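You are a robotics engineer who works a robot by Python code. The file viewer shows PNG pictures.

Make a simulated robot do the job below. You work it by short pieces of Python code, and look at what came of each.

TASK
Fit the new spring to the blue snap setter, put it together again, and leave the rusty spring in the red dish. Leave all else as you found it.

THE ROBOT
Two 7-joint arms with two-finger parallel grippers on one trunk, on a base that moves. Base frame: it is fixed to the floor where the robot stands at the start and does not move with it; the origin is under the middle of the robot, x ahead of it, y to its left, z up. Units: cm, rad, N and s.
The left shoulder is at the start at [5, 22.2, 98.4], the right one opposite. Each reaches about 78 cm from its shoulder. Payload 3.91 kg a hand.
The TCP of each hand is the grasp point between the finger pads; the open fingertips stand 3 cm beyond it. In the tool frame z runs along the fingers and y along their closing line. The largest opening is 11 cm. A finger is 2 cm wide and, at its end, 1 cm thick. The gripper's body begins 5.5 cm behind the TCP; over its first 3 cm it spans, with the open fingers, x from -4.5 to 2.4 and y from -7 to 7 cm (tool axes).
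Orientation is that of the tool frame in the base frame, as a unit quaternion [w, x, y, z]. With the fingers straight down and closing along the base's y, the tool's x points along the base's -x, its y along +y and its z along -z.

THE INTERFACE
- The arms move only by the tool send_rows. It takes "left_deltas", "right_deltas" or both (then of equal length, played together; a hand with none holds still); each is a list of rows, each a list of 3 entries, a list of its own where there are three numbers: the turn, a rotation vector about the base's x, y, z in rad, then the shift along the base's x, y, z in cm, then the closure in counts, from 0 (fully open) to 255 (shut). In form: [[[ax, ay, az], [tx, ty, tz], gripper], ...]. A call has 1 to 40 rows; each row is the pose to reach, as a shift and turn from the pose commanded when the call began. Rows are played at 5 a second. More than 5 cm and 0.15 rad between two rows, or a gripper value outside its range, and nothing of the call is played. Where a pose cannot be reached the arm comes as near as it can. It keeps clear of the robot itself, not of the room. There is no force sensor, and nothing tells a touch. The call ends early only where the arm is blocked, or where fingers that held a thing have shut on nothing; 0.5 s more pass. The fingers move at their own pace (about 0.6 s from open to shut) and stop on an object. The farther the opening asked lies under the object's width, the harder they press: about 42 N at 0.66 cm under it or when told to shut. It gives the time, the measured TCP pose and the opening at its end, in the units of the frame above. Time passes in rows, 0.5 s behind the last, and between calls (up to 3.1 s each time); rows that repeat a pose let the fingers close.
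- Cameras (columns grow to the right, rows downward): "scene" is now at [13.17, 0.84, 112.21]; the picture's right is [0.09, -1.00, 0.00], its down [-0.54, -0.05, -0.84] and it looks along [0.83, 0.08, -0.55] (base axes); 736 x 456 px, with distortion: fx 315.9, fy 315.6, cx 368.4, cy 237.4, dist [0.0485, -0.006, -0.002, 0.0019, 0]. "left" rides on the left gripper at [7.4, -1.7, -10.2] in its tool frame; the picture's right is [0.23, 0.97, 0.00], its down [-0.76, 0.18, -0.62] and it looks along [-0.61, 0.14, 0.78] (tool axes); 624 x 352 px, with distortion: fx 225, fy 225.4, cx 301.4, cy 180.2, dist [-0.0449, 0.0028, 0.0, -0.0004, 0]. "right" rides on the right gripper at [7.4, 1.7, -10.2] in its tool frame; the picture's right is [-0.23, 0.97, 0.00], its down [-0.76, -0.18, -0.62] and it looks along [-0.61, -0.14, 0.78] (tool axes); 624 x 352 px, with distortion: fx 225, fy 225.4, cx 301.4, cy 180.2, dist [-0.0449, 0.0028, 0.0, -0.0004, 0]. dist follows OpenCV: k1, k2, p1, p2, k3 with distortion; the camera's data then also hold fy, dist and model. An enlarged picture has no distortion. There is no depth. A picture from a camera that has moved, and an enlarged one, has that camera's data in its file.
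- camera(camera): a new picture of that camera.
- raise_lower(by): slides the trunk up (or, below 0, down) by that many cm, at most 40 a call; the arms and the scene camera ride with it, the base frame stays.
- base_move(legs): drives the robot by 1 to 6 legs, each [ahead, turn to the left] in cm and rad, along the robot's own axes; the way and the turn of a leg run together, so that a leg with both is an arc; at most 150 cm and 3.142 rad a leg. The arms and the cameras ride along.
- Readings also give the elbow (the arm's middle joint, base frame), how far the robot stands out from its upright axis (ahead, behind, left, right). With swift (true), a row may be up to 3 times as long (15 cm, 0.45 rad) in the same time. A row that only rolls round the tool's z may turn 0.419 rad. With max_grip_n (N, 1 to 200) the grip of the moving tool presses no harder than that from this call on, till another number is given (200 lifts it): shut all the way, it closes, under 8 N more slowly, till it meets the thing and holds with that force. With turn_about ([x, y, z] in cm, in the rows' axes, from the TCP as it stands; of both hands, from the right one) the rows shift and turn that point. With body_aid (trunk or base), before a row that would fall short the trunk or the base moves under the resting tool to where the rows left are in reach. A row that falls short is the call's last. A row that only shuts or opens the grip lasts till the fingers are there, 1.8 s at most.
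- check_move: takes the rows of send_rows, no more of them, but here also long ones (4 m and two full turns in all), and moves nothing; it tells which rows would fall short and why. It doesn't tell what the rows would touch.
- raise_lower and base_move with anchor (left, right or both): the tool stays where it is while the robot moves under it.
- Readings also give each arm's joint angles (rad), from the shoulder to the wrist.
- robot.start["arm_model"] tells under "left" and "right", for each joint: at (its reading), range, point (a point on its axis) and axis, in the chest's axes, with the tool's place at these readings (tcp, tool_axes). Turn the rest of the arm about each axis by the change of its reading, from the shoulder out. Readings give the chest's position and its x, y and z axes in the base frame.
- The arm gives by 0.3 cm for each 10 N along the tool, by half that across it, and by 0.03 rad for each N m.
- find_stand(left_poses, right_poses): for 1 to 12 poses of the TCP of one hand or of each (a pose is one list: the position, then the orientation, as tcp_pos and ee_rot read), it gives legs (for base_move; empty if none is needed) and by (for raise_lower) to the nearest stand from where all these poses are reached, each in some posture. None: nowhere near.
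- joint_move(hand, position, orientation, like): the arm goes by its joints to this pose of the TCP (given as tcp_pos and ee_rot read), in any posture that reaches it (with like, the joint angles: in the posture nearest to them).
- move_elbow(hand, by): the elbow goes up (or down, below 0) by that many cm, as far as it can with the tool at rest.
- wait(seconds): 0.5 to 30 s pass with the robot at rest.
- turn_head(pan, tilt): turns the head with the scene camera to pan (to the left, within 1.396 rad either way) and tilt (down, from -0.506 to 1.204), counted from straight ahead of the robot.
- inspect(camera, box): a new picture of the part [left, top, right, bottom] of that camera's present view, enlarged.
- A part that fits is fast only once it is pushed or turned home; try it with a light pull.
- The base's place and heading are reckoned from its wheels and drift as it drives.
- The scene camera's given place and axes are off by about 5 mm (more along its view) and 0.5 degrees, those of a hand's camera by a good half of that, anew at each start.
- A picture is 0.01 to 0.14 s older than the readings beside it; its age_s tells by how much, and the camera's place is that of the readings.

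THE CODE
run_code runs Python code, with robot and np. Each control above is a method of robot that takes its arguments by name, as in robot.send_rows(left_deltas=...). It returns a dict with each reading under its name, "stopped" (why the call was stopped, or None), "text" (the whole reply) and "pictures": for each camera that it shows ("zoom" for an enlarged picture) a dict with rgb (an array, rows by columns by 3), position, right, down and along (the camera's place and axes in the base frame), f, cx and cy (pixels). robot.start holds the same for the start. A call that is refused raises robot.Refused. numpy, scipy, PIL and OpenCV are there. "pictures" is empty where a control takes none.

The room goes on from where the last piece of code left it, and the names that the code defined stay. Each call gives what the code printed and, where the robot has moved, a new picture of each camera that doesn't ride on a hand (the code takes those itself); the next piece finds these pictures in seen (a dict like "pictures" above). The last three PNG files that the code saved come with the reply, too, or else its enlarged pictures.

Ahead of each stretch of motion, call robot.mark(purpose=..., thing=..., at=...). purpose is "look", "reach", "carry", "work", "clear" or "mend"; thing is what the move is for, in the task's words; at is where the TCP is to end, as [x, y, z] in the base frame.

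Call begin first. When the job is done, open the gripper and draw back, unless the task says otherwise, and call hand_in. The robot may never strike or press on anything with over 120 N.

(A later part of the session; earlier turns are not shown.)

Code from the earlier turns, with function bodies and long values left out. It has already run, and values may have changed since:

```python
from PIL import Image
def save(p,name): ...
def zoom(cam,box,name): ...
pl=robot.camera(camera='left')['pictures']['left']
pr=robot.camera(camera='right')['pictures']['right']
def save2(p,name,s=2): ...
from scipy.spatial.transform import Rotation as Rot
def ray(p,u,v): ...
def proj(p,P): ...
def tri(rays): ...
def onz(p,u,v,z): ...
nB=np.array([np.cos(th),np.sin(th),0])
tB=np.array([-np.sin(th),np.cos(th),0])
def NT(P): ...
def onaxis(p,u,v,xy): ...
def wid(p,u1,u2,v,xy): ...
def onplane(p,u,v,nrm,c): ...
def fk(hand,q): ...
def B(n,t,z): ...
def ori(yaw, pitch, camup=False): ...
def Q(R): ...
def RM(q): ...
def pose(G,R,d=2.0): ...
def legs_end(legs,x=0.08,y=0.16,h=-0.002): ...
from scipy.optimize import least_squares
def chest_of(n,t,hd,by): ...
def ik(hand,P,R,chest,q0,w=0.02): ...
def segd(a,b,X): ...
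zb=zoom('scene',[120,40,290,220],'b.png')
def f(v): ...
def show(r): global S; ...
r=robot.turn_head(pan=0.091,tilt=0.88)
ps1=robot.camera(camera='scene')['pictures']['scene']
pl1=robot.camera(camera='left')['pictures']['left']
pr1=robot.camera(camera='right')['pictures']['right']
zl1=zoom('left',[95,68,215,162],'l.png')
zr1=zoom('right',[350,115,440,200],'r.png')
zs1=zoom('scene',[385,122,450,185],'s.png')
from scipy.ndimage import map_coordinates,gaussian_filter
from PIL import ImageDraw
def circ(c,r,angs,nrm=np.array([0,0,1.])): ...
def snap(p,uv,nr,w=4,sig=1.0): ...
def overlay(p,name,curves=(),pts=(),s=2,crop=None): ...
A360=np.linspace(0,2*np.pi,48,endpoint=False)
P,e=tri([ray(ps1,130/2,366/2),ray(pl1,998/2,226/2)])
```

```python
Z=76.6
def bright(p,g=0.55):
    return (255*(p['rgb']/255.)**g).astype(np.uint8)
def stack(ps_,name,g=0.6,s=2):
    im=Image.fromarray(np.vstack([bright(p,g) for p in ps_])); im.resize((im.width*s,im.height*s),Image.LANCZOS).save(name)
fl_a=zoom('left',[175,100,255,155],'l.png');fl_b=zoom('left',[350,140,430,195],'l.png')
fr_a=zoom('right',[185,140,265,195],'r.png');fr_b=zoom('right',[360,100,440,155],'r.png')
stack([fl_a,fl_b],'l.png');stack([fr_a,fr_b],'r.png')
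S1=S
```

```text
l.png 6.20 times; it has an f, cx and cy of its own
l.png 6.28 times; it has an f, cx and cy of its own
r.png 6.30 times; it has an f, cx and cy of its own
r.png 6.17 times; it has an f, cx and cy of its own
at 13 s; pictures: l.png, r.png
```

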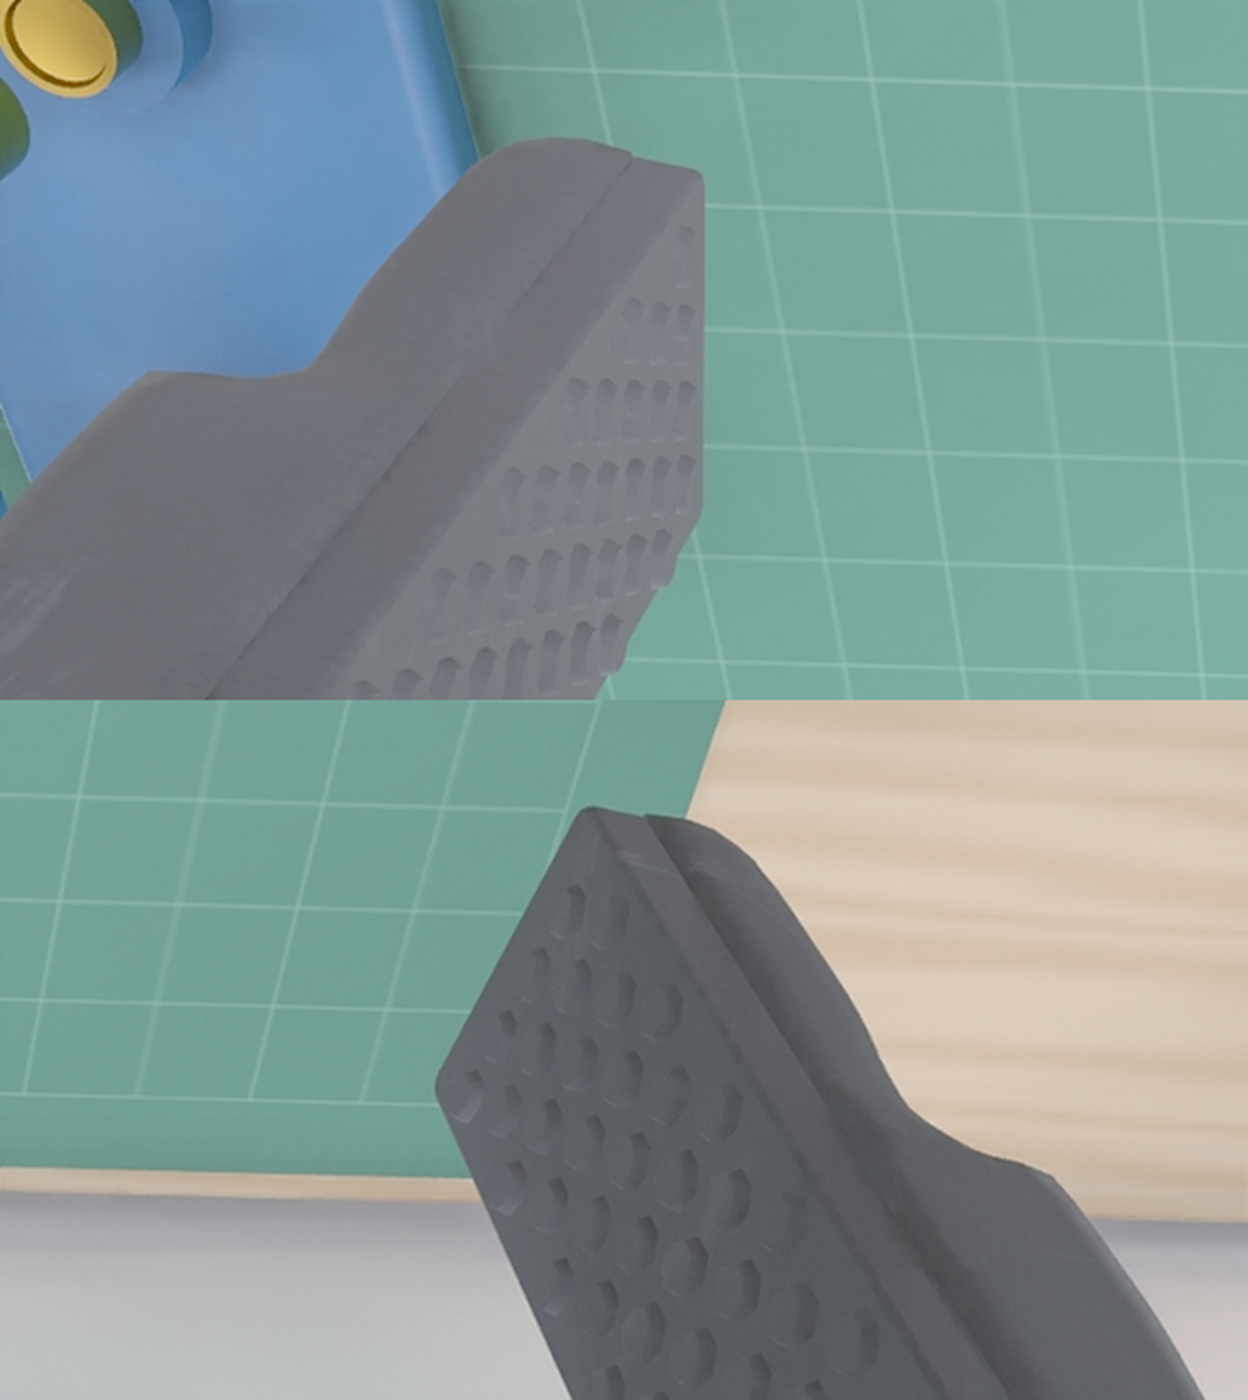

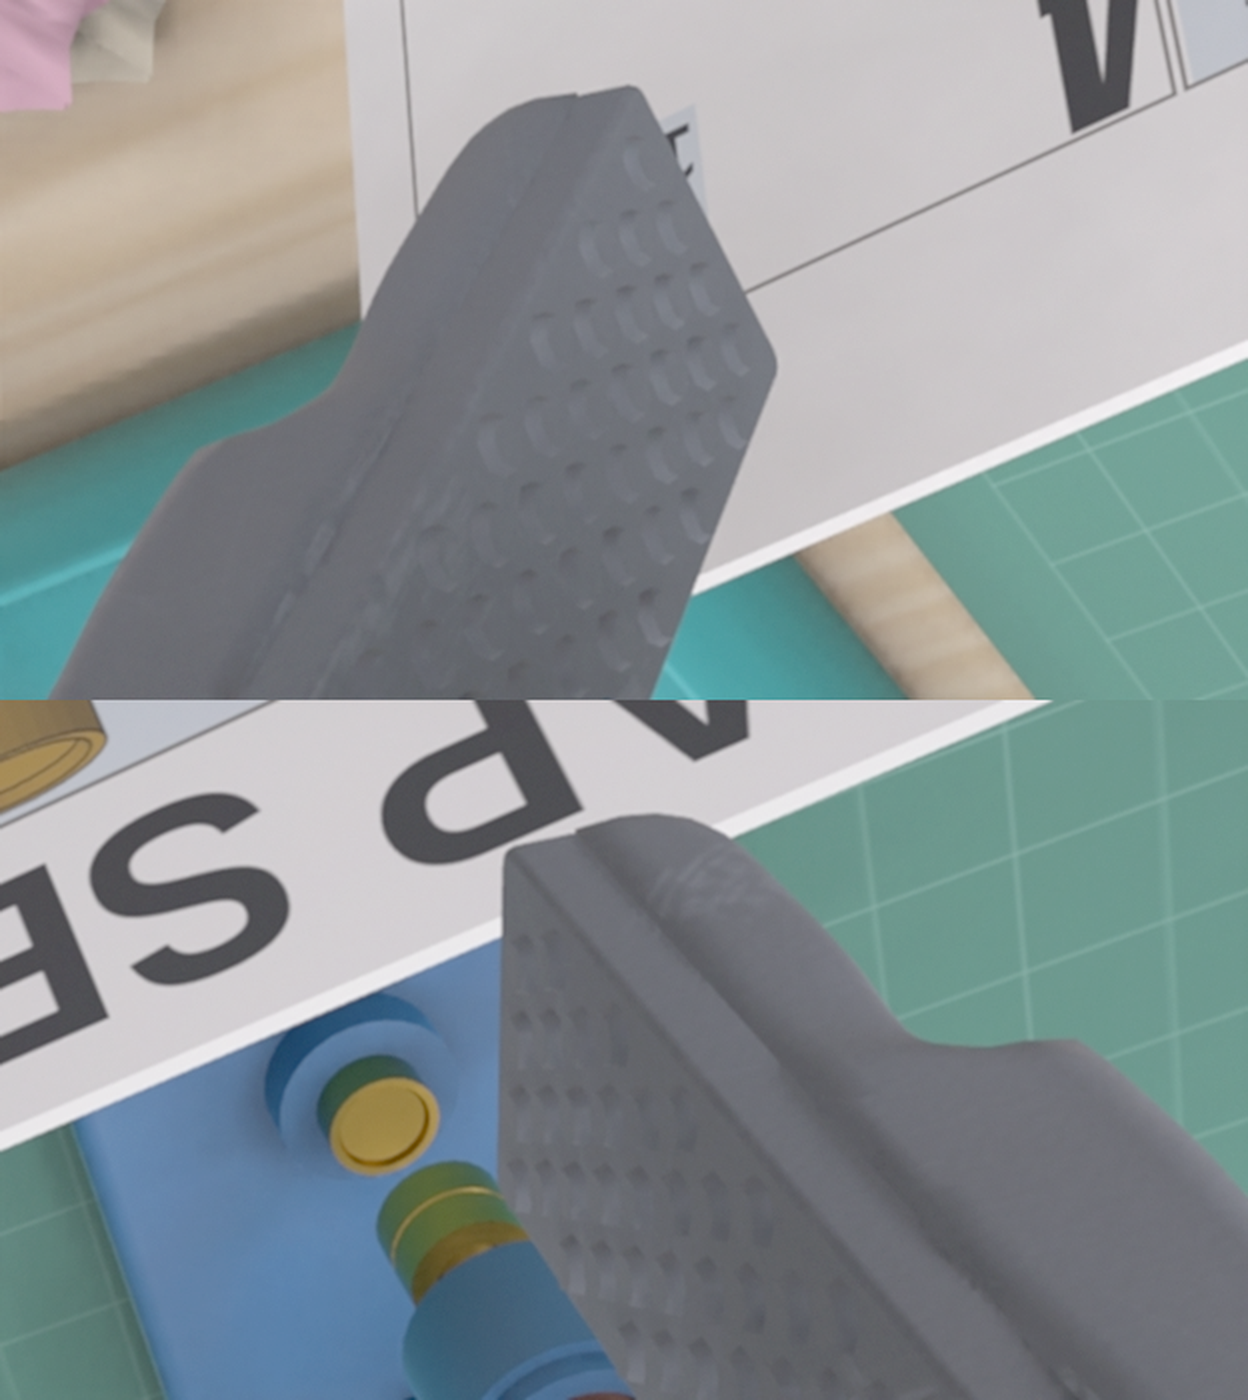

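```python
def tcp(r,h): return np.array(r[h+'_tcp_pos']),RM(r[h+'_ee_rot'])
def px(u,v,s=2): return ((u+.5)/s-.5,(v+.5)/s-.5)
def pair(h,r,pa,ua,pb,ub,o):
    p,R=tcp(r,h); oa,da=ray(pa,*ua); ob,db=ray(pb,*ub)
    c=R.T@(oa-p);da=R.T@da;db=R.T@db
    lam=np.linalg.lstsq(np.stack([-da,db],1),np.array([0,o,0]),rcond=None)[0]
    return c,c+lam[0]*da,c+lam[1]*db
FC={'left':[(fl_a,px(704,171),fl_b,px(586,803-700)),(fl_a,px(702,514),fl_b,px(433,1087-700))],
    'right':[(fr_a,px(637,84),fr_b,px(504,849-700)),(fr_a,px(779,364),fr_b,px(499,1192-700))]}
for h in FC:
    for pa,ua,pb,ub in FC[h]: print(h,pair(h,S1,pa,ua,pb,ub,11.0))
print(robot.check_move(left_deltas=[[[0,0,0],[0,0,-1],0]])['text'])
```

```text
left (array([  7.361,  -1.741, -10.129]), array([ 1.087, -5.308,  3.01 ]), array([1.135, 5.692, 3.033]))
left (array([  7.361,  -1.741, -10.129]), array([-0.828, -5.302,  3.   ]), array([-0.789,  5.698,  3.024]))
right (array([  7.355,   1.832, -10.19 ]), array([ 0.999, -4.939,  3.214]), array([1.02 , 6.061, 3.223]))
right (array([  7.355,   1.832, -10.19 ]), array([-0.903, -4.935,  3.212]), array([-0.91 ,  6.065,  3.207]))
every row is in reach
at 13 s; pictures: scene
```

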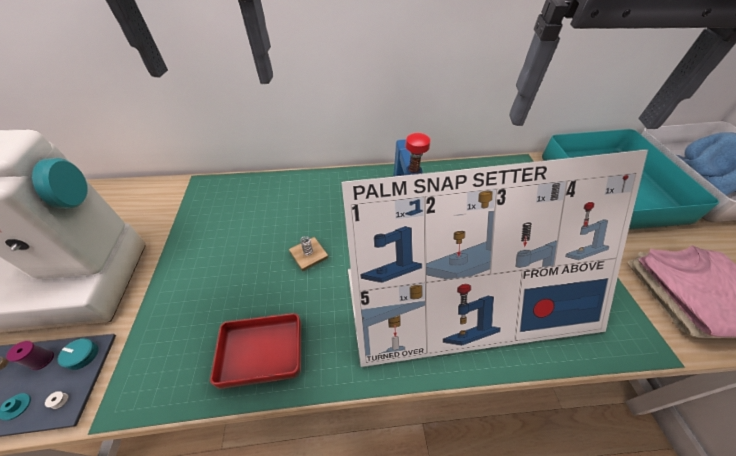

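```python
def chest_now(r=None):
    r=r or S; return np.array(r['chest position']),np.array(r['chest axes']).T
def fk_now(h,r=None):
    r=r or S; c,Rc=chest_now(r); p,R,_,_=fk(h,r[h+'_joint angles']); return Rc@p+c,Rc@R
CMD={};GR={'left':0,'right':0}
for h,pp in (('left',pl1),('right',pr1)):
    p,R=tcp(S1,h); pf,Rf=fk_now(h,S1); pc=pp['position']-R@np.array([7.4,-1.7 if h=='left' else 1.7,-10.2])
    print(h,NT(p),NT(pf),NT(pc)); CMD[h]=((p+pf+pc)/3,R)
def cnt(o): return int(round(255*(1-o/11)))
from scipy.interpolate import PchipInterpolator,CubicSpline
def path(h,wps,N,g=None,start=None,ease=True):
    p0,R0=start or CMD[h]
    X=[np.r_[p0,0,0,0]]+[np.r_[p,Rot.from_matrix(R@R0.T).as_rotvec()] for p,R in wps]; X=np.array(X)
    d=np.r_[0,np.cumsum(np.maximum(np.linalg.norm(np.diff(X[:,:3],axis=0),axis=1),28*np.linalg.norm(np.diff(X[:,3:],axis=0),axis=1))+1e-6)]
    sp=PchipInterpolator(d/d[-1],X); u=np.arange(1,N+1)/N
    s=(0.25*u+0.75*(3*u**2-2*u**3)) if ease else u
    g0=GR[h]; g=g0 if g is None else g
    return [(x[:3],Rot.from_rotvec(x[3:]).as_matrix()@R0,int(round(g0+(g-g0)*min(1,ui*1.5)))) for x,ui in zip(sp(s),u)]
def rows(h,tr):
    p0,R0=CMD[h]; return [[[float(v) for v in Rot.from_matrix(R@R0.T).as_rotvec()],[float(v) for v in p-p0],int(g)] for p,R,g in tr]
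LOG=[]
def go(L=None,Rr=None,check=False,**kw):
    a={}
    if L is not None: a['left_deltas']=rows('left',L)
    if Rr is not None: a['right_deltas']=rows('right',Rr)
    if check: print(robot.check_move(**a)['text']); return
    r=robot.send_rows(**a,**kw)
    for h,tr in (('left',L),('right',Rr)):
        if tr is not None: CMD[h]=(tr[-1][0].copy(),tr[-1][1].copy());GR[h]=tr[-1][2]
    show(r); LOG.append((r,dict(CMD)))
    for h in CMD:
        p,R=tcp(r,h); print('  ',h,'read-cmd',NT(p-CMD[h][0]).round(2),'fk-cmd',NT(fk_now(h,r)[0]-CMD[h][0]).round(2),'rot',NT(Rot.from_matrix(R@CMD[h][1].T).as_rotvec()).round(3))
    ex=[l for l in r['text'].split('\n') if l.split(':')[0] not in r]
    if ex: print('  !!',ex)
    return r
def boxpts(lo,hi,st=0.8):
    g=[np.linspace(a,b,max(2,int((b-a)/st)+1)) for a,b in zip(lo,hi)]; P=np.array(np.meshgrid(*g)).reshape(3,-1).T
    return P[((P==np.array(lo))|(P==np.array(hi))).any(1)]
def cyl(c,r,z0,z1):
    return np.array([[c[0]+r*np.cos(a),c[1]+r*np.sin(a),z] for a in np.linspace(0,6.28,20) for z in np.linspace(z0,z1,max(2,int((z1-z0)/.4)))])
def handpts(h,o):
    sg=-1 if h=='left' else 1
    Rc=np.array([[-0.23*sg,0.97,0],[-0.76,-0.18*sg,-0.62],[-0.61,-0.14*sg,0.78]]).T
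    cam=boxpts([-1.5,-1.5,-3.0],[1.5,1.5,0.1])@Rc.T+[7.4,1.7*sg,-10.2]
    f=np.vstack([boxpts([-1,o/2,0.],[1,o/2+1,3.],.4),boxpts([-1,o/2,-5.5],[1,o/2+1.7,0.],.5)])
    return {'cam':cam,'fing':np.vstack([f,f*[1,-1,1]]),'body':np.vstack([boxpts([-4.5,-7,-10.],[2.4,7,-5.5]),cyl((0,0),4.4,-19,-10)])}
from scipy.spatial import cKDTree
MB=np.stack([nB,tB,[0,0,1]],1)
AX=np.array([77.1,-86.2])
OB={'card':np.vstack([np.array([[46.3+(61-46.3)*a,t,Z+26.2*a] for a in np.linspace(0,1,40) for t in np.linspace(-72.6,-113,50)]),boxpts([46.,-113,Z],[65.2,-72.4,Z+.3]),np.array([[64.6-8*a,-80.8,Z+18*a] for a in np.linspace(0,1,30)])]),
'frame':np.vstack([boxpts([72.9,-92,Z],[90.,-81.5,Z+1.6],.5),boxpts([84.3,-87.4,Z],[87.8,-84.3,Z+13.9],.5),boxpts([78.,-87.3,Z+11.2],[85.,-84.8,Z+13.7],.4),cyl(AX,1.7,Z+10.86,Z+14.4),cyl(AX,1.45,Z+1.6,Z+2.6),cyl(AX,.87,Z+2.6,Z+3.66)]),
'knob':cyl(AX,2.15,Z+18.5,Z+21.5),
'newspring':cyl((69.2,-64.5),1,Z,Z+5.2),'block':cyl((69.2,-64.5),4.2,Z,Z+1.1),
'dish':boxpts([44.9,-64.2,Z],[55.3,-50.5,Z+2.3]),
'machine':np.vstack([boxpts([59.,-31,Z],[79.,10,Z+29],1.5),boxpts([65.,-33.5,93.],[74.,-31,102.5])]),
'wall':boxpts([100.,-130,Z],[101.,-20,140.],2)}
TR={k:cKDTree(v@MB.T) for k,v in OB.items()}
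def clear(h,tr,q=None):
    q=np.array(S[h+'_joint angles']) if q is None else q; best={}; mx=0;me=0
    for i,(p,R,g) in enumerate(tr):
        q,e,pts=ik(h,p,R,chest_now(),q); me=max(me,e); mx=max(mx,np.linalg.norm(pts[5]-pts[1]))
        parts={k:(v@R.T+p,0) for k,v in handpts(h,max(11*(1-g/255),2)).items()}
        parts['fore']=(np.linspace(pts[3],pts[5],30),6.0)
        for k,(X,rad) in parts.items():
            for o in list(TR)+['mat']:
                d=(X[:,2].min()-Z if o=='mat' else TR[o].query(X)[0].min())-rad
                if d<best.get(o,(99,))[0]: best[o]=(round(float(d),1),k,i)
    print(h,{k:v for k,v in best.items() if v[0]<8},'reach',round(mx,1),'err',round(me,2),'q',q.round(2)); return q
RL=ori(-80,32); RR=ori(5,78)
aL=RL[:,2]*[1,1,0];aL/=np.linalg.norm(aL); UP=np.array([0,0,1.])
DL=2.3;DR=2.0
Gdie=B(*AX,Z+8.35);Gknob=B(*AX,Z+20.15)
Rm=ori(-55,52)
trL=path('left',[(B(73.5,-68,97.5)-DL*Rm[:,2],Rm),(Gdie-4.5*aL-DL*RL[:,2],RL)],18,cnt(4.2))
trR=path('right',[(Gknob+B(-5,-2,11)-DR*RR[:,2],ori(2,80)),(Gknob+4*UP-DR*RR[:,2],RR)],18,cnt(6.3))
clear('left',trL);clear('right',trR);go(trL,trR,check=True)
go([trL[8],trL[-1],(Gdie-DL*RL[:,2],RL,cnt(4.2)),(Gdie-3.3*UP-DL*RL[:,2],RL,cnt(4.2))],[trR[8],trR[-1],(Gknob-DR*RR[:,2],RR,cnt(6.3)),(Gknob+13*UP-DR*RR[:,2],RR,cnt(6.3))],check=True)
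p,R=tcp(robot.start,'left'); overlay(zb,'a.png',[v@R.T+p for v in handpts('left',11).values()])
```

```text
left [ 67.25  -59.384 116.23 ] [ 67.258 -59.296 116.172] [ 67.28  -59.431 116.159]
right [ 56.09  -96.561 115.22 ] [ 56.024 -96.485 115.251] [ 56.158 -96.439 115.21 ]
left {'card': (5.6, 'body', 12), 'frame': (3.0, 'fing', 17), 'knob': (7.0, 'body', 17), 'newspring': (1.9, 'cam', 17), 'block': (5.6, 'cam', 17), 'machine': (4.0, 'fore', 11), 'mat': (6.6, 'cam', 17)} reach 53.1 err 0.0 q [ 0.91  0.36 -1.08  1.02  1.82 -0.74 -1.13]
right {'knob': (1.8, 'fing', 17)} reach 54.6 err 0.0 q [ 1.55  0.1  -1.39  0.88 -1.81  1.51 -2.64]
every row is in reach
every row is in reach
at 13 s; pictures: scene, a.png
```

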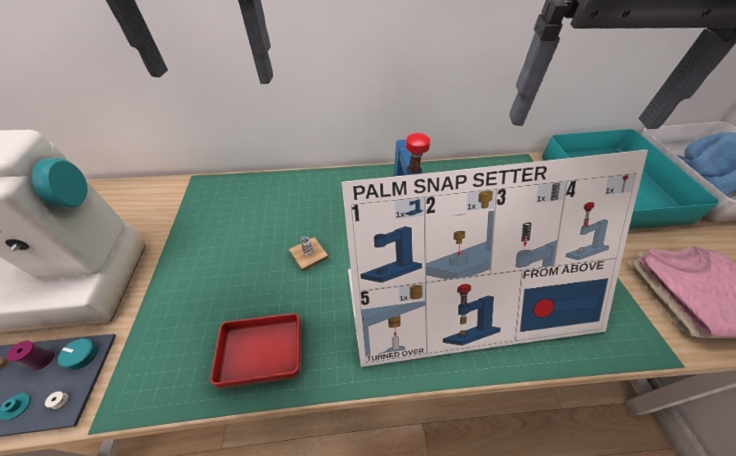

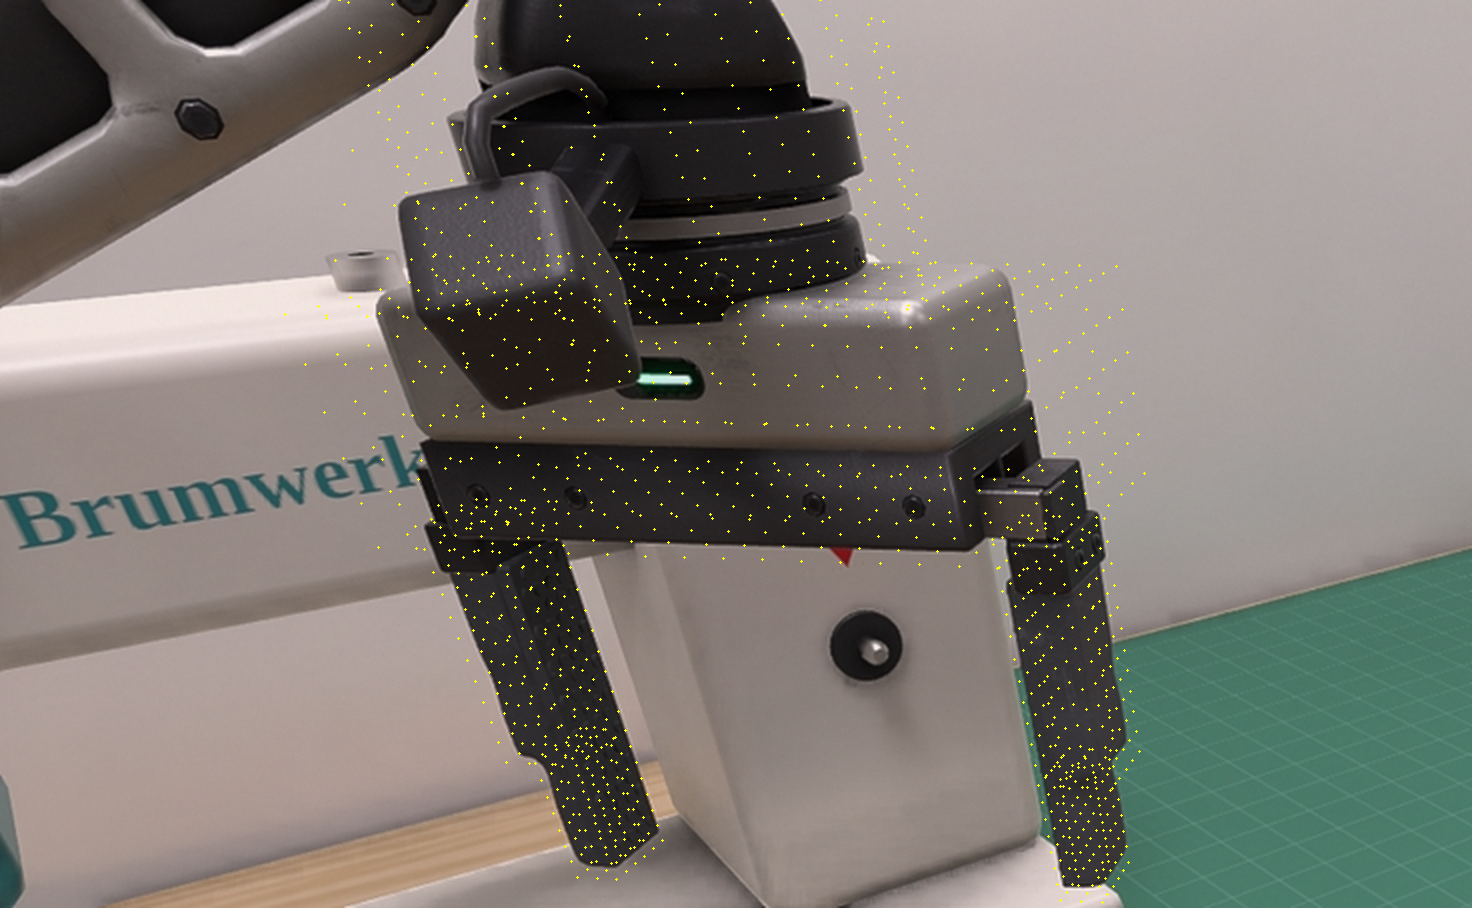

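```python
Rm=ori(-55,52)
trL=path('left',[(B(75.5,-71.5,98.5)-DL*Rm[:,2],Rm),(Gdie-4*aL+1.3*UP-DL*RL[:,2],RL)],18,cnt(4.2))
clear('left',trL)
def mark(purpose,thing,tr): robot.mark(purpose=purpose,thing=thing,at=[round(float(v),2) for v in (tr[-1][0] if isinstance(tr,list) else tr)])
mark('reach','upper die and plunger knob of the snap setter',Gdie-DL*RL[:,2])
S2=go(trL,trR)
pl2=robot.camera(camera='left')['pictures']['left'];pr2=robot.camera(camera='right')['pictures']['right']
save2(pl2,'l.png');save2(pr2,'r.png')
```

```text
left {'card': (5.6, 'body', 10), 'frame': (2.0, 'fing', 17), 'knob': (6.0, 'fing', 13), 'newspring': (3.3, 'cam', 17), 'block': (6.9, 'cam', 17), 'machine': (4.5, 'fore', 11), 'mat': (7.9, 'cam', 17)} reach 52.8 err 0.0 q [ 0.93  0.36 -1.07  1.04  1.79 -0.75 -1.07]
t 16.6 stopped None
  left NT [ 76.02 -80.24  87.37] xyz [110.53, -0.86, 87.37] open 4.2 q [ 0.96  0.38 -1.15  1.05  1.87 -0.71 -1.1 ] elbow [ 51.6 -45.7 102.8]
  right NT [ 76.57 -86.32 102.81] xyz [115.29, -4.68, 102.81] open 6.28 q [ 1.64  0.11 -1.58  0.89 -1.63  1.43 -2.62] elbow [  47.6 -101.3  119.9]
  chest [64.09, -36.94, 118.2]
   left read-cmd [-0.04  0.1  -0.1 ] fk-cmd [-0.07  0.11 -0.11] rot [-0.006 -0.004  0.   ]
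   right read-cmd [-0.12 -0.08  0.1 ] fk-cmd [-0.07 -0.04  0.08] rot [-0.003 -0.002  0.002]
at 17 s; pictures: scene, l.png, r.png
```

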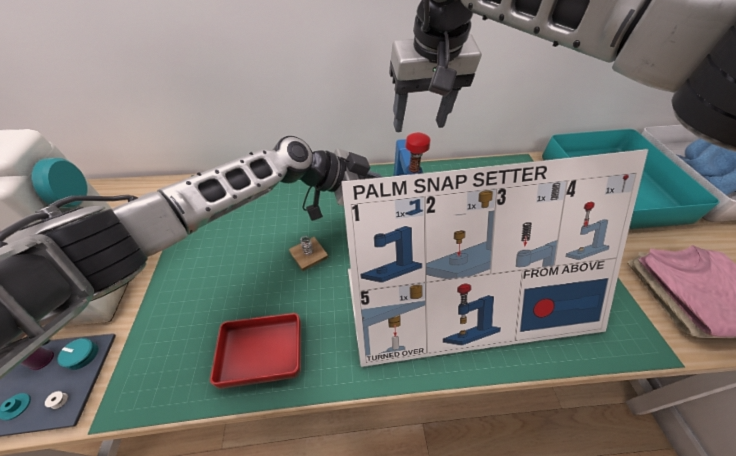

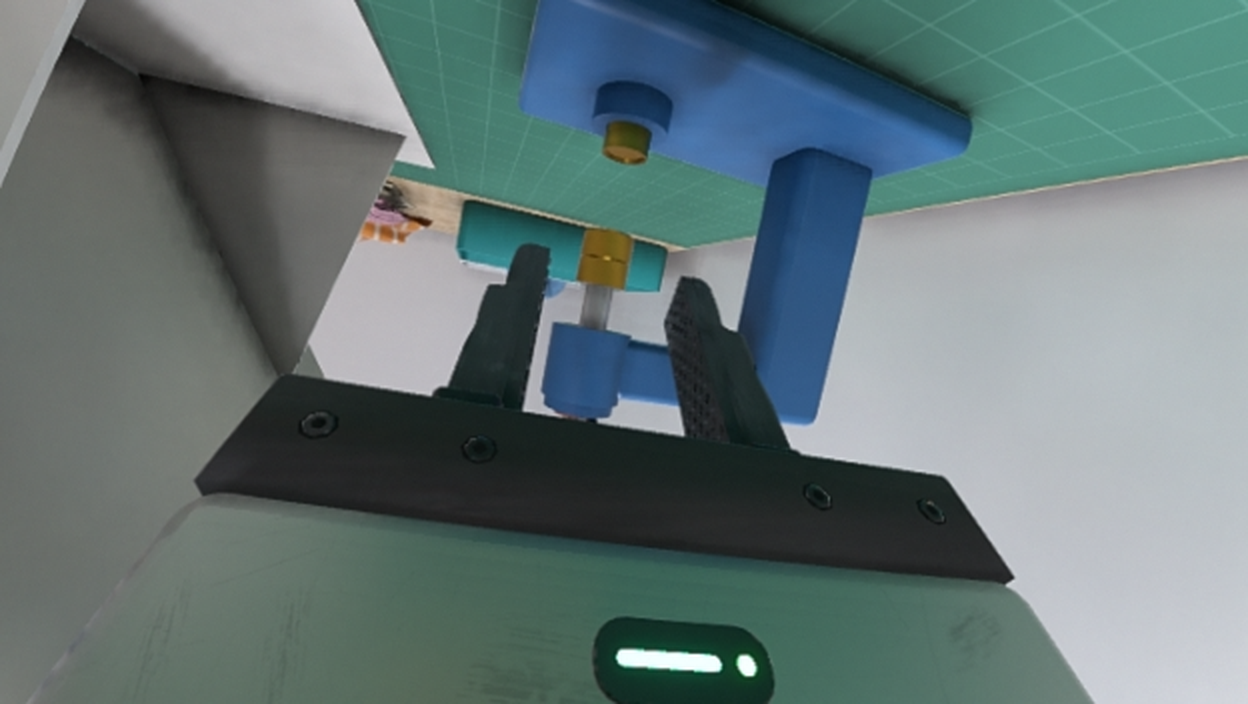

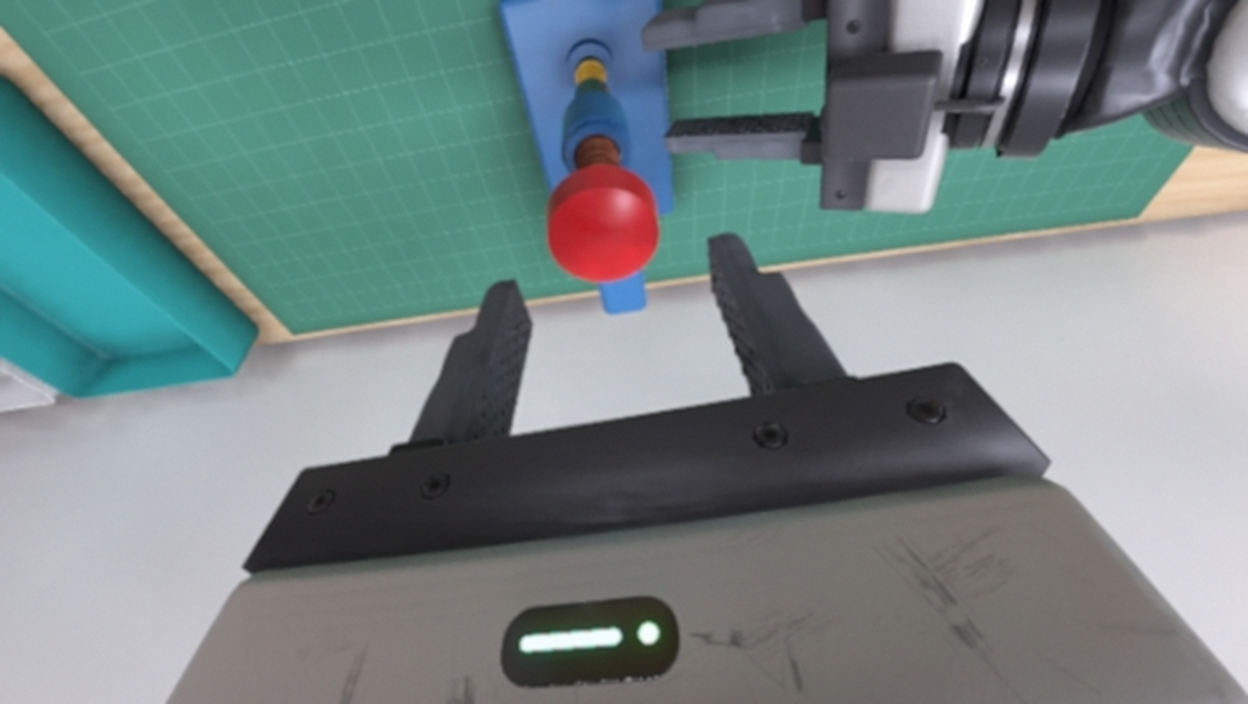

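```python
OFF={'left':np.array([0.15,0.196,0.02]),'right':np.array([0.05,0.563,0.21])}
def zm(cam,box,name=None,g=0.8):
    p=robot.inspect(camera=cam,box=box)['pictures']['zoom']; p['cam']=cam; p['S']=S; p['CMD']=dict(CMD); p['pos0']=p['position'].copy()
    if cam in OFF: p['position']=p['position']-tcp(S,cam)[1]@OFF[cam]
    if name: stack([p],name,g)
    return p
zl2=zm('left',[250,108,360,172],'l.png'); zr2=zm('right',[225,72,385,168],'r.png'); zl2b=zm('left',[265,35,365,90],'a.png')
zl2c=zm('left',[245,155,345,215]); zr2b=zm('right',[255,15,365,90])
```

```text
at 17 s; pictures: l.png, r.png, a.png
```

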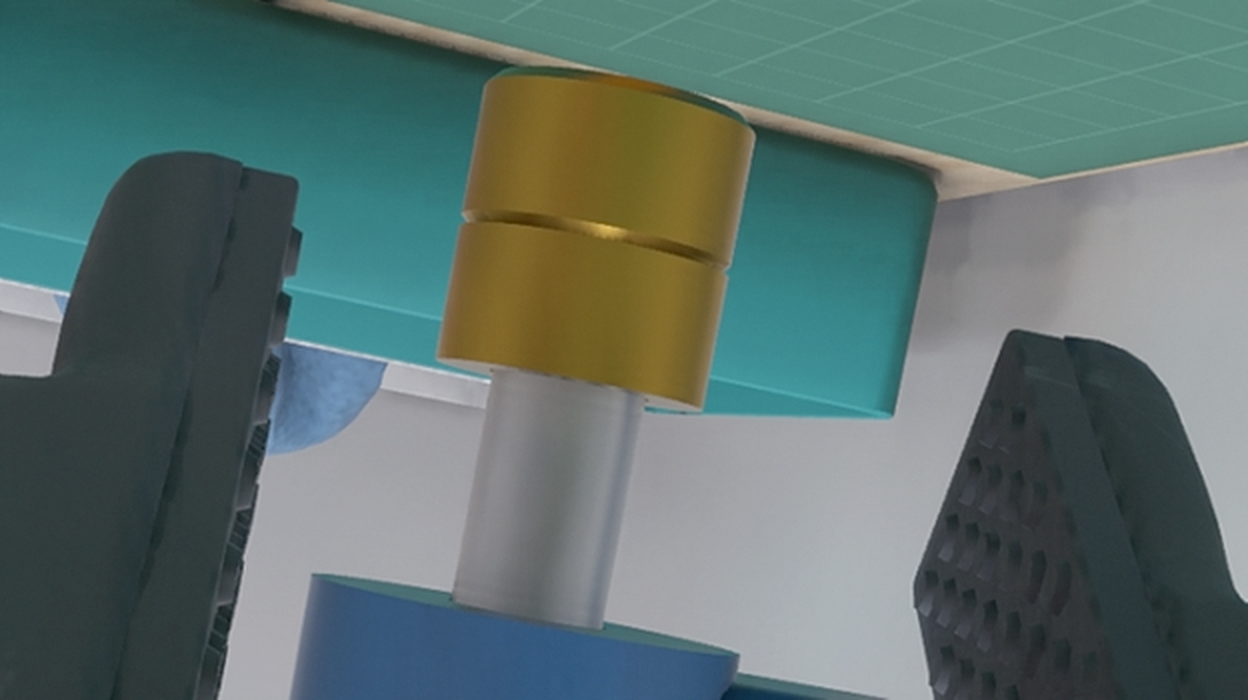

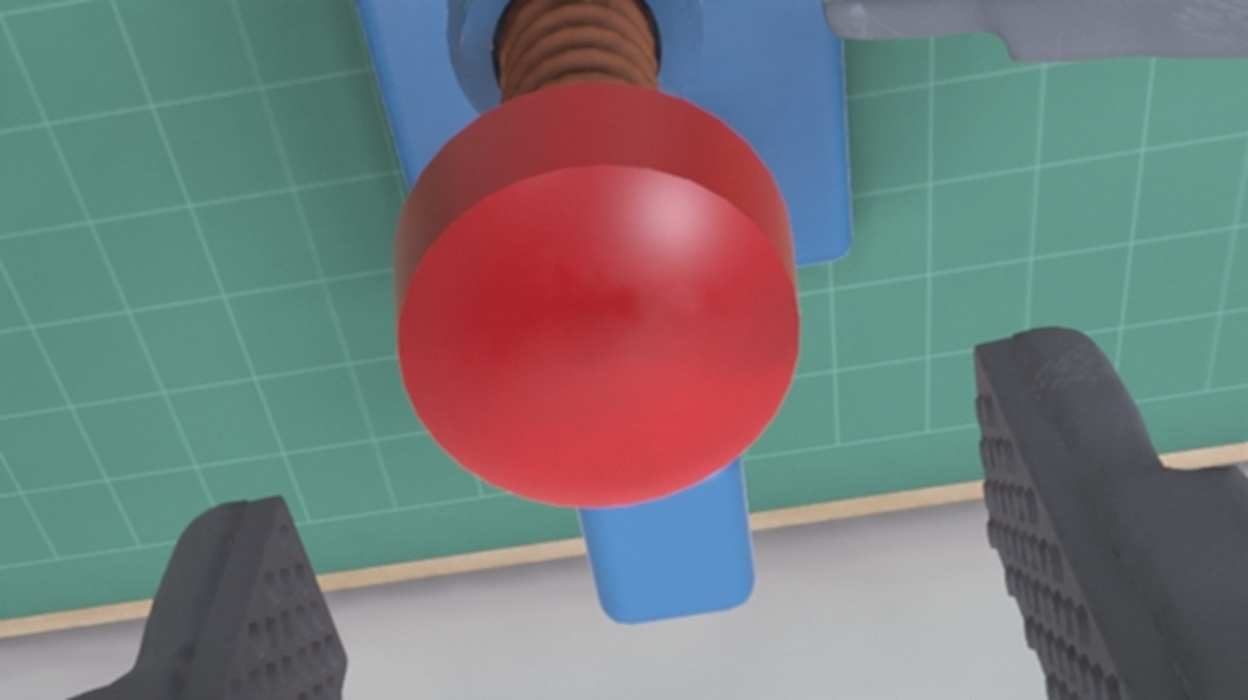

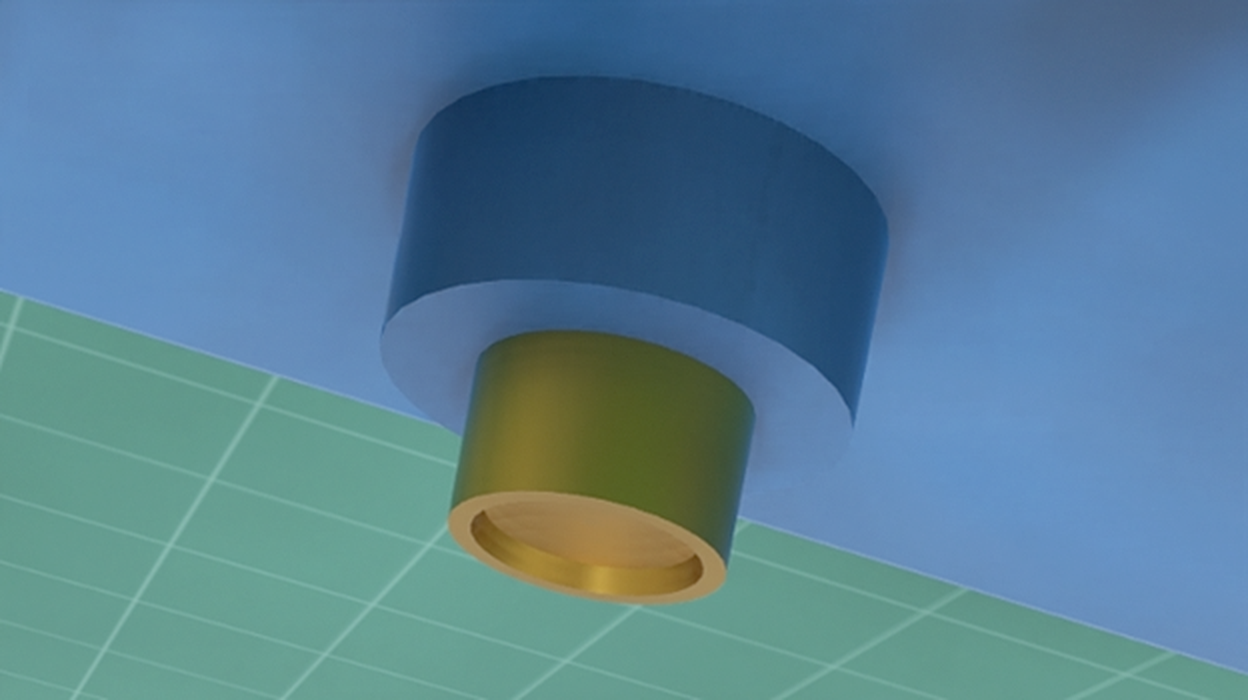

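```python
def fitc(p,U,r=None,z=None,z0=None):
    rs=[ray(p,*u) for u in U];o=rs[0][0];D=np.array([d for _,d in rs])
    zz=z if z is not None else z0
    X=(o+D*((zz-o[2])/D[:,2])[:,None])[:,:2]
    s=least_squares(lambda v:np.linalg.norm(X-v[:2],axis=1)-v[2],np.r_[X.mean(0),1],loss='soft_l1',f_scale=0.01)
    c=np.r_[s.x[:2],zz];rr=s.x[2]
    if r is not None: c=o+(c-o)*r/rr; rr=r
    return c,rr,np.std(s.fun)
def refc(p,U,angs=A360,w=3,**k):
    c,r,_=fitc(p,U,**k)
    for _ in range(2):
        uv=proj(p,circ(c,r,angs));tg=proj(p,circ(c,r,angs+.01))-uv;tg/=np.linalg.norm(tg,axis=1)[:,None]
        V,st=snap(p,uv,tg[:,::-1]*[1,-1],w); c,r,e=fitc(p,V[st>1.5],**k)
    return c,r,e
def PX(l): return [px(*u) for u in l]
def corr(p,h,r):
    q=dict(p); q['position']=p['position']-tcp(r,h)[1]@OFF[h]; return q
zl1c=corr(zl1,'left',S1);zr1c=corr(zr1,'right',S1)
k2=refc(zr2,PX([(398,335),(600,164),(800,325),(600,508),(470,208)]),z=97.36)
k1=refc(zl1c,PX([(254,520),(315,472),(484,605),(425,653),(420,510)]),z=97.36)
ks=refc(zs1,PX([(574,245),(920,262),(770,350),(640,318),(880,325)]),angs=np.radians(np.linspace(60,280,40)),z=97.36)
for k in (k1,k2,ks): print('knob',NT(k[0]),k[1:])
def rr_(p,c): d=c-p['position']; return p['position'],d/np.linalg.norm(d)
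P,e=tri([rr_(zl1c,k1[0]),rr_(zr2,k2[0])]);print('knob tri',NT(P),e,[k[1]*np.linalg.norm(P-p['position'])/np.linalg.norm(k[0]-p['position']) for k,p in ((k1,zl1c),(k2,zr2))])
d2=refc(zl2b,PX([(448,522),(540,490),(726,572),(650,604),(520,578)]),z=80.3)
d1=refc(zl1c,PX([(718,265),(745,243),(789,288),(763,310)]),z=80.3,w=1.5)
d3=refc(zr1c,PX([(472,155),(510,121),(545,148),(505,186)]),z=80.3,w=1.5)
for k in (d1,d2,d3): print('ldie',NT(k[0]),k[1:])
P,e=tri([rr_(zl1c,d1[0]),rr_(zl2b,d2[0]),rr_(zr1c,d3[0])]);print('ldie tri',NT(P),e,d2[1]*np.linalg.norm(P-zl2b['position'])/np.linalg.norm(d2[0]-zl2b['position']))
Pld=P
print(pair('left',S2,zl2,px(299,178),zl2,px(1010,328),4.2))
print(pair('right',S2,zr2,px(283,495),zr2,px(974,346),6.3))
for k,(a,b) in {'die top':((437,358),(703,410)),'groove':((462,217),(730,267)),'die bot':((485,84),(756,131)),'head bot':((312,574),(740,654)),'rod':((474,470),(628,492))}.items():
    A_=onaxis(zl2,*px(*a),Pld[:2]);B_=onaxis(zl2,*px(*b),Pld[:2]);print(k,NT((A_+B_)/2),np.linalg.norm(A_-B_))
```

```text
knob [ 77.435 -86.604  97.36 ] (np.float64(2.1071239799794994), np.float64(0.009535575534565032))
knob [ 77.248 -86.544  97.36 ] (np.float64(2.090950294043453), np.float64(0.006767700308258591))
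knob [ 77.4   -86.244  97.36 ] (np.float64(2.081133967502645), np.float64(0.010806083433592401))
knob tri [ 77.343 -86.554  97.361] [0.0785583628929149, 0.07855836289292203] [np.float64(2.103778387765437), np.float64(2.0975512914171284)]
ldie [ 77.439 -86.602  80.3  ] (np.float64(0.958581345883651), np.float64(0.007542793072148822))
ldie [ 77.131 -86.366  80.3  ] (np.float64(0.929377113628812), np.float64(0.006228057996726806))
ldie [ 77.049 -86.613  80.3  ] (np.float64(0.9449966672974162), np.float64(0.011747483290902376))
ldie tri [ 77.266 -86.609  80.211] [0.19322340470255173, 0.06275305353661179, 0.13990257939185807] 0.942834519003077
(array([  7.172,  -1.923, -10.094]), array([ 1.098, -2.144,  2.783]), array([1.11 , 2.056, 2.789]))
(array([  7.255,   1.278, -10.52 ]), array([ 0.974, -3.14 ,  2.737]), array([0.977, 3.16 , 2.739]))
die top [ 77.218 -86.564  85.544] 2.067483812407844
groove [ 77.21  -86.566  84.462] 2.066787714499874
die bot [ 77.202 -86.568  83.449] 2.073169197473939
head bot [ 77.195 -86.475  87.325] 3.339197259493445
rod [ 77.223 -86.601  86.293] 1.1943755253805204
at 17 s; pictures: none, as the robot has not moved
```

```python
MP={'left':np.array([7.31,-1.96,-10.34]),'right':np.array([7.41,1.29,-10.60])}
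def camR(p): return np.stack([p['right'],p['down'],p['along']],1)
MR={}
for h,l in (('left',[(pl,robot.start),(pl1,S1),(pl2,S2)]),('right',[(pr,robot.start),(pr1,S1),(pr2,S2)])):
    Rs=Rot.from_matrix([tcp(r,h)[1].T@camR(p) for p,r in l]); MR[h]=Rs.mean().as_matrix(); print((Rs*Rs.mean().inv()).as_rotvec())
def fixpos(p):
    h=p['cam']
    if h in MP:
        Rt=Rot.from_matrix([camR(p)@MR[h].T,tcp(p['S'],h)[1]]).mean().as_matrix(); p['Rt']=Rt; p['pt']=p['CMD'][h][0]
        Rc=Rt@MR[h]; p['right'],p['down'],p['along']=Rc.T
        p['position']=p['pt']+Rt@MP[h]
    return p
def zm(cam,box,name=None,g=0.8):
    p=robot.inspect(camera=cam,box=[int(v) for v in box])['pictures']['zoom']; p['cam']=cam; p['S']=S; p['CMD']=dict(CMD); p['pos0']=p['position'].copy(); fixpos(p)
    if name: stack([p],name,g)
    return p
for p in (zl2,zr2,zl2b,zl2c,zr2b): fixpos(p)
k2=refc(zr2,PX([(398,335),(600,164),(800,325),(600,508),(470,208)]),z0=97.36,r=2.1);print('knob R',NT(k2[0]))
def edgeline(p,a,b,n=14,w=3):
    a=np.array(px(*a));b=np.array(px(*b));t=(b-a)/np.linalg.norm(b-a)
    V,st=snap(p,np.linspace(a,b,n),np.tile([t[1],-t[0]],(n,1)),w); return V[st>1.5]
def fitcyl(p,e1,e2,r,x0):
    rs=[[ray(p,*u) for u in e] for e in (e1,e2)]
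    def f(v):
        out=[]
        for sg,l in zip((1,-1),rs):
            for o,d in l:
                n_=np.cross(d,UP);n_/=np.linalg.norm(n_); out.append((np.r_[v,0]-o)@n_-sg*s0*r)
        return out
    s0=np.sign(np.cross(rs[1][0][1],rs[0][0][1])[2])
    s=least_squares(f,x0[:2],loss='soft_l1',f_scale=0.01); return np.r_[s.x,0],np.std(s.fun)
e1=edgeline(zl2,(482,100),(440,345));e2=edgeline(zl2,(752,150),(706,398))
for r_ in (1.0,1.025,1.05): c,e=fitcyl(zl2,e1,e2,r_,Pld);print('die L',r_,NT(c),e,onaxis(zl2,*px(596,242),c[:2])[2])
e1=edgeline(zl2,(489,385),(455,585));e2=edgeline(zl2,(641,425),(606,610))
c,e=fitcyl(zl2,e1,e2,0.6,Pld);print('rod L',NT(c),e)
print('ldie L',NT(refc(zl2b,PX([(448,522),(540,490),(726,572),(650,604),(520,578)]),z0=80.3,r=.94)[0]))
stack([zr2b],'r.png',.8);stack([zl2c],'l.png',.8)
```

```text
[[ 0.002  0.001 -0.001]
 [-0.001 -0.003 -0.   ]
 [-0.001  0.001  0.001]]
[[ 0.001 -0.001  0.001]
 [-0.     0.001 -0.002]
 [-0.     0.001  0.   ]]
knob R [ 77.243 -86.474  97.249]
die L 1.0 [ 76.973 -85.748   0.   ] 0.005451046345178068 84.6652718023151
die L 1.025 [ 77.099 -86.186   0.   ] 0.005587833839913052 84.61524800785485
die L 1.05 [ 77.225 -86.624   0.   ] 0.005724666385994428 84.56522317850225
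rod L [ 77.302 -86.882   0.   ] 0.004757717131975751
ldie L [ 77.137 -86.389  80.364]
at 17 s; pictures: r.png, l.png
```

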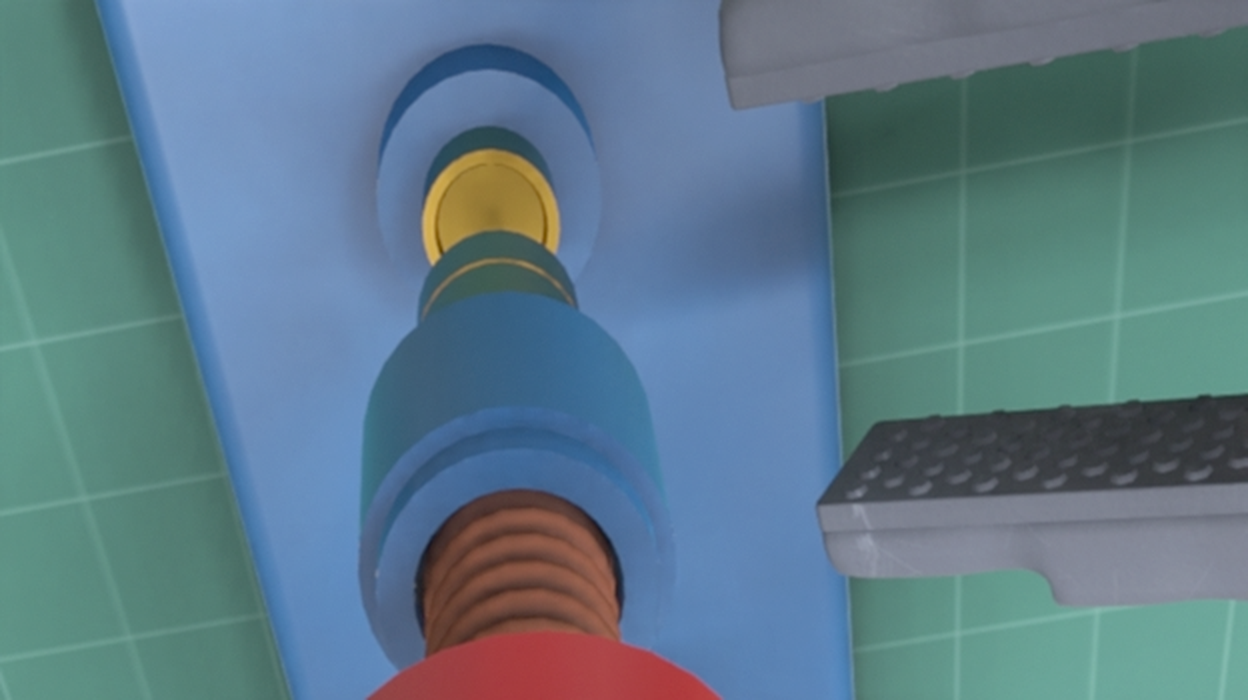

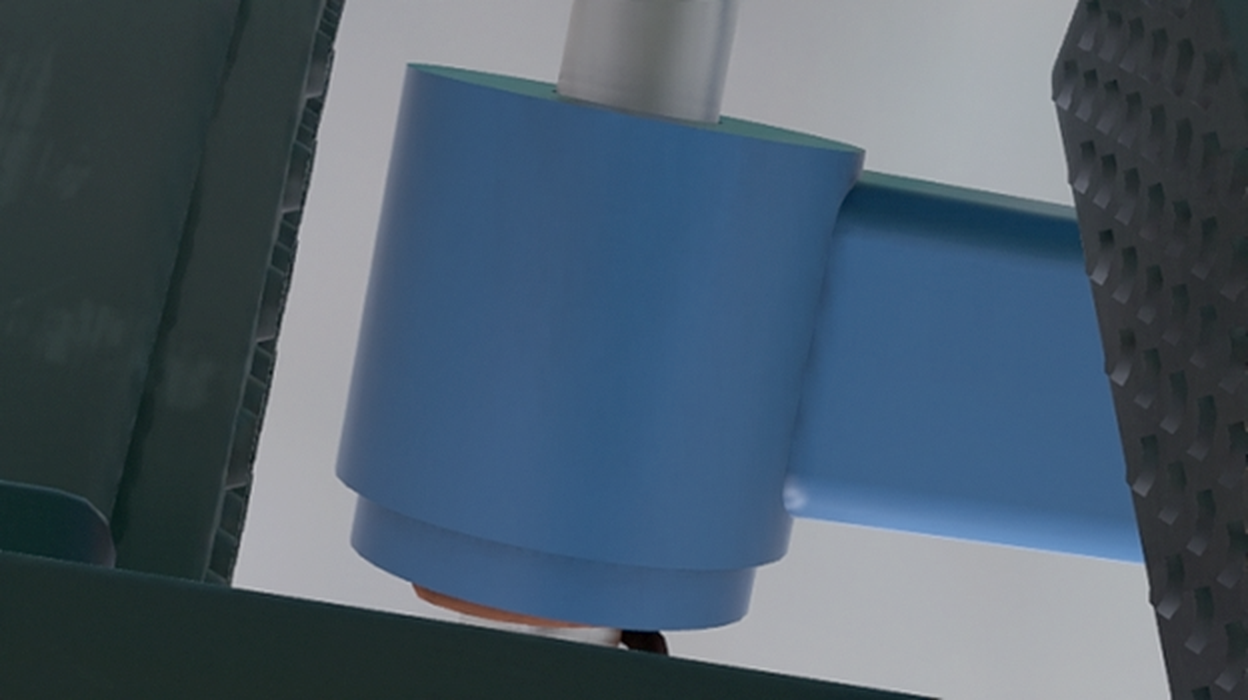

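```python
Gdie=B(77.17,-86.42,84.95);Gknob=B(77.24,-86.47,96.6)
trL=path('left',[(Gdie-DL*RL[:,2],RL)],6);trR=path('right',[(Gknob-DR*RR[:,2],RR)],6)
mark('reach','upper die and plunger knob of the snap setter',trL)
S3=go(trL,trR)
zl3=zm('left',[240,105,380,200],'l.png'); zr3=zm('right',[225,100,385,200],'r.png'); zr3b=zm('right',[245,15,365,115],'a.png');zs3=zm('scene',[385,122,450,185]);zl3b=zm('left',[260,30,370,100])
```

```text
t 18.1 stopped None
  left NT [ 76.82 -84.43  86.1 ] xyz [114.1, -3.19, 86.1] open 4.2 q [ 0.98  0.21 -1.13  0.84  1.87 -0.72 -1.17] elbow [ 52.1 -50.9 102.3]
  right NT [ 76.66 -86.57  98.53] xyz [115.54, -4.79, 98.53] open 6.28 q [ 1.57  0.12 -1.61  0.9  -1.66  1.36 -2.62] elbow [  48.  -101.4  117.9]
  chest [64.1, -36.94, 118.2]
   left read-cmd [-0.01  0.07 -0.07] fk-cmd [0.02 0.07 0.03] rot [-0.003 -0.004  0.002]
   right read-cmd [-0.16 -0.07 -0.03] fk-cmd [-0.13 -0.02  0.06] rot [-0.003 -0.002 -0.   ]
at 18 s; pictures: scene, l.png, r.png, a.png
```

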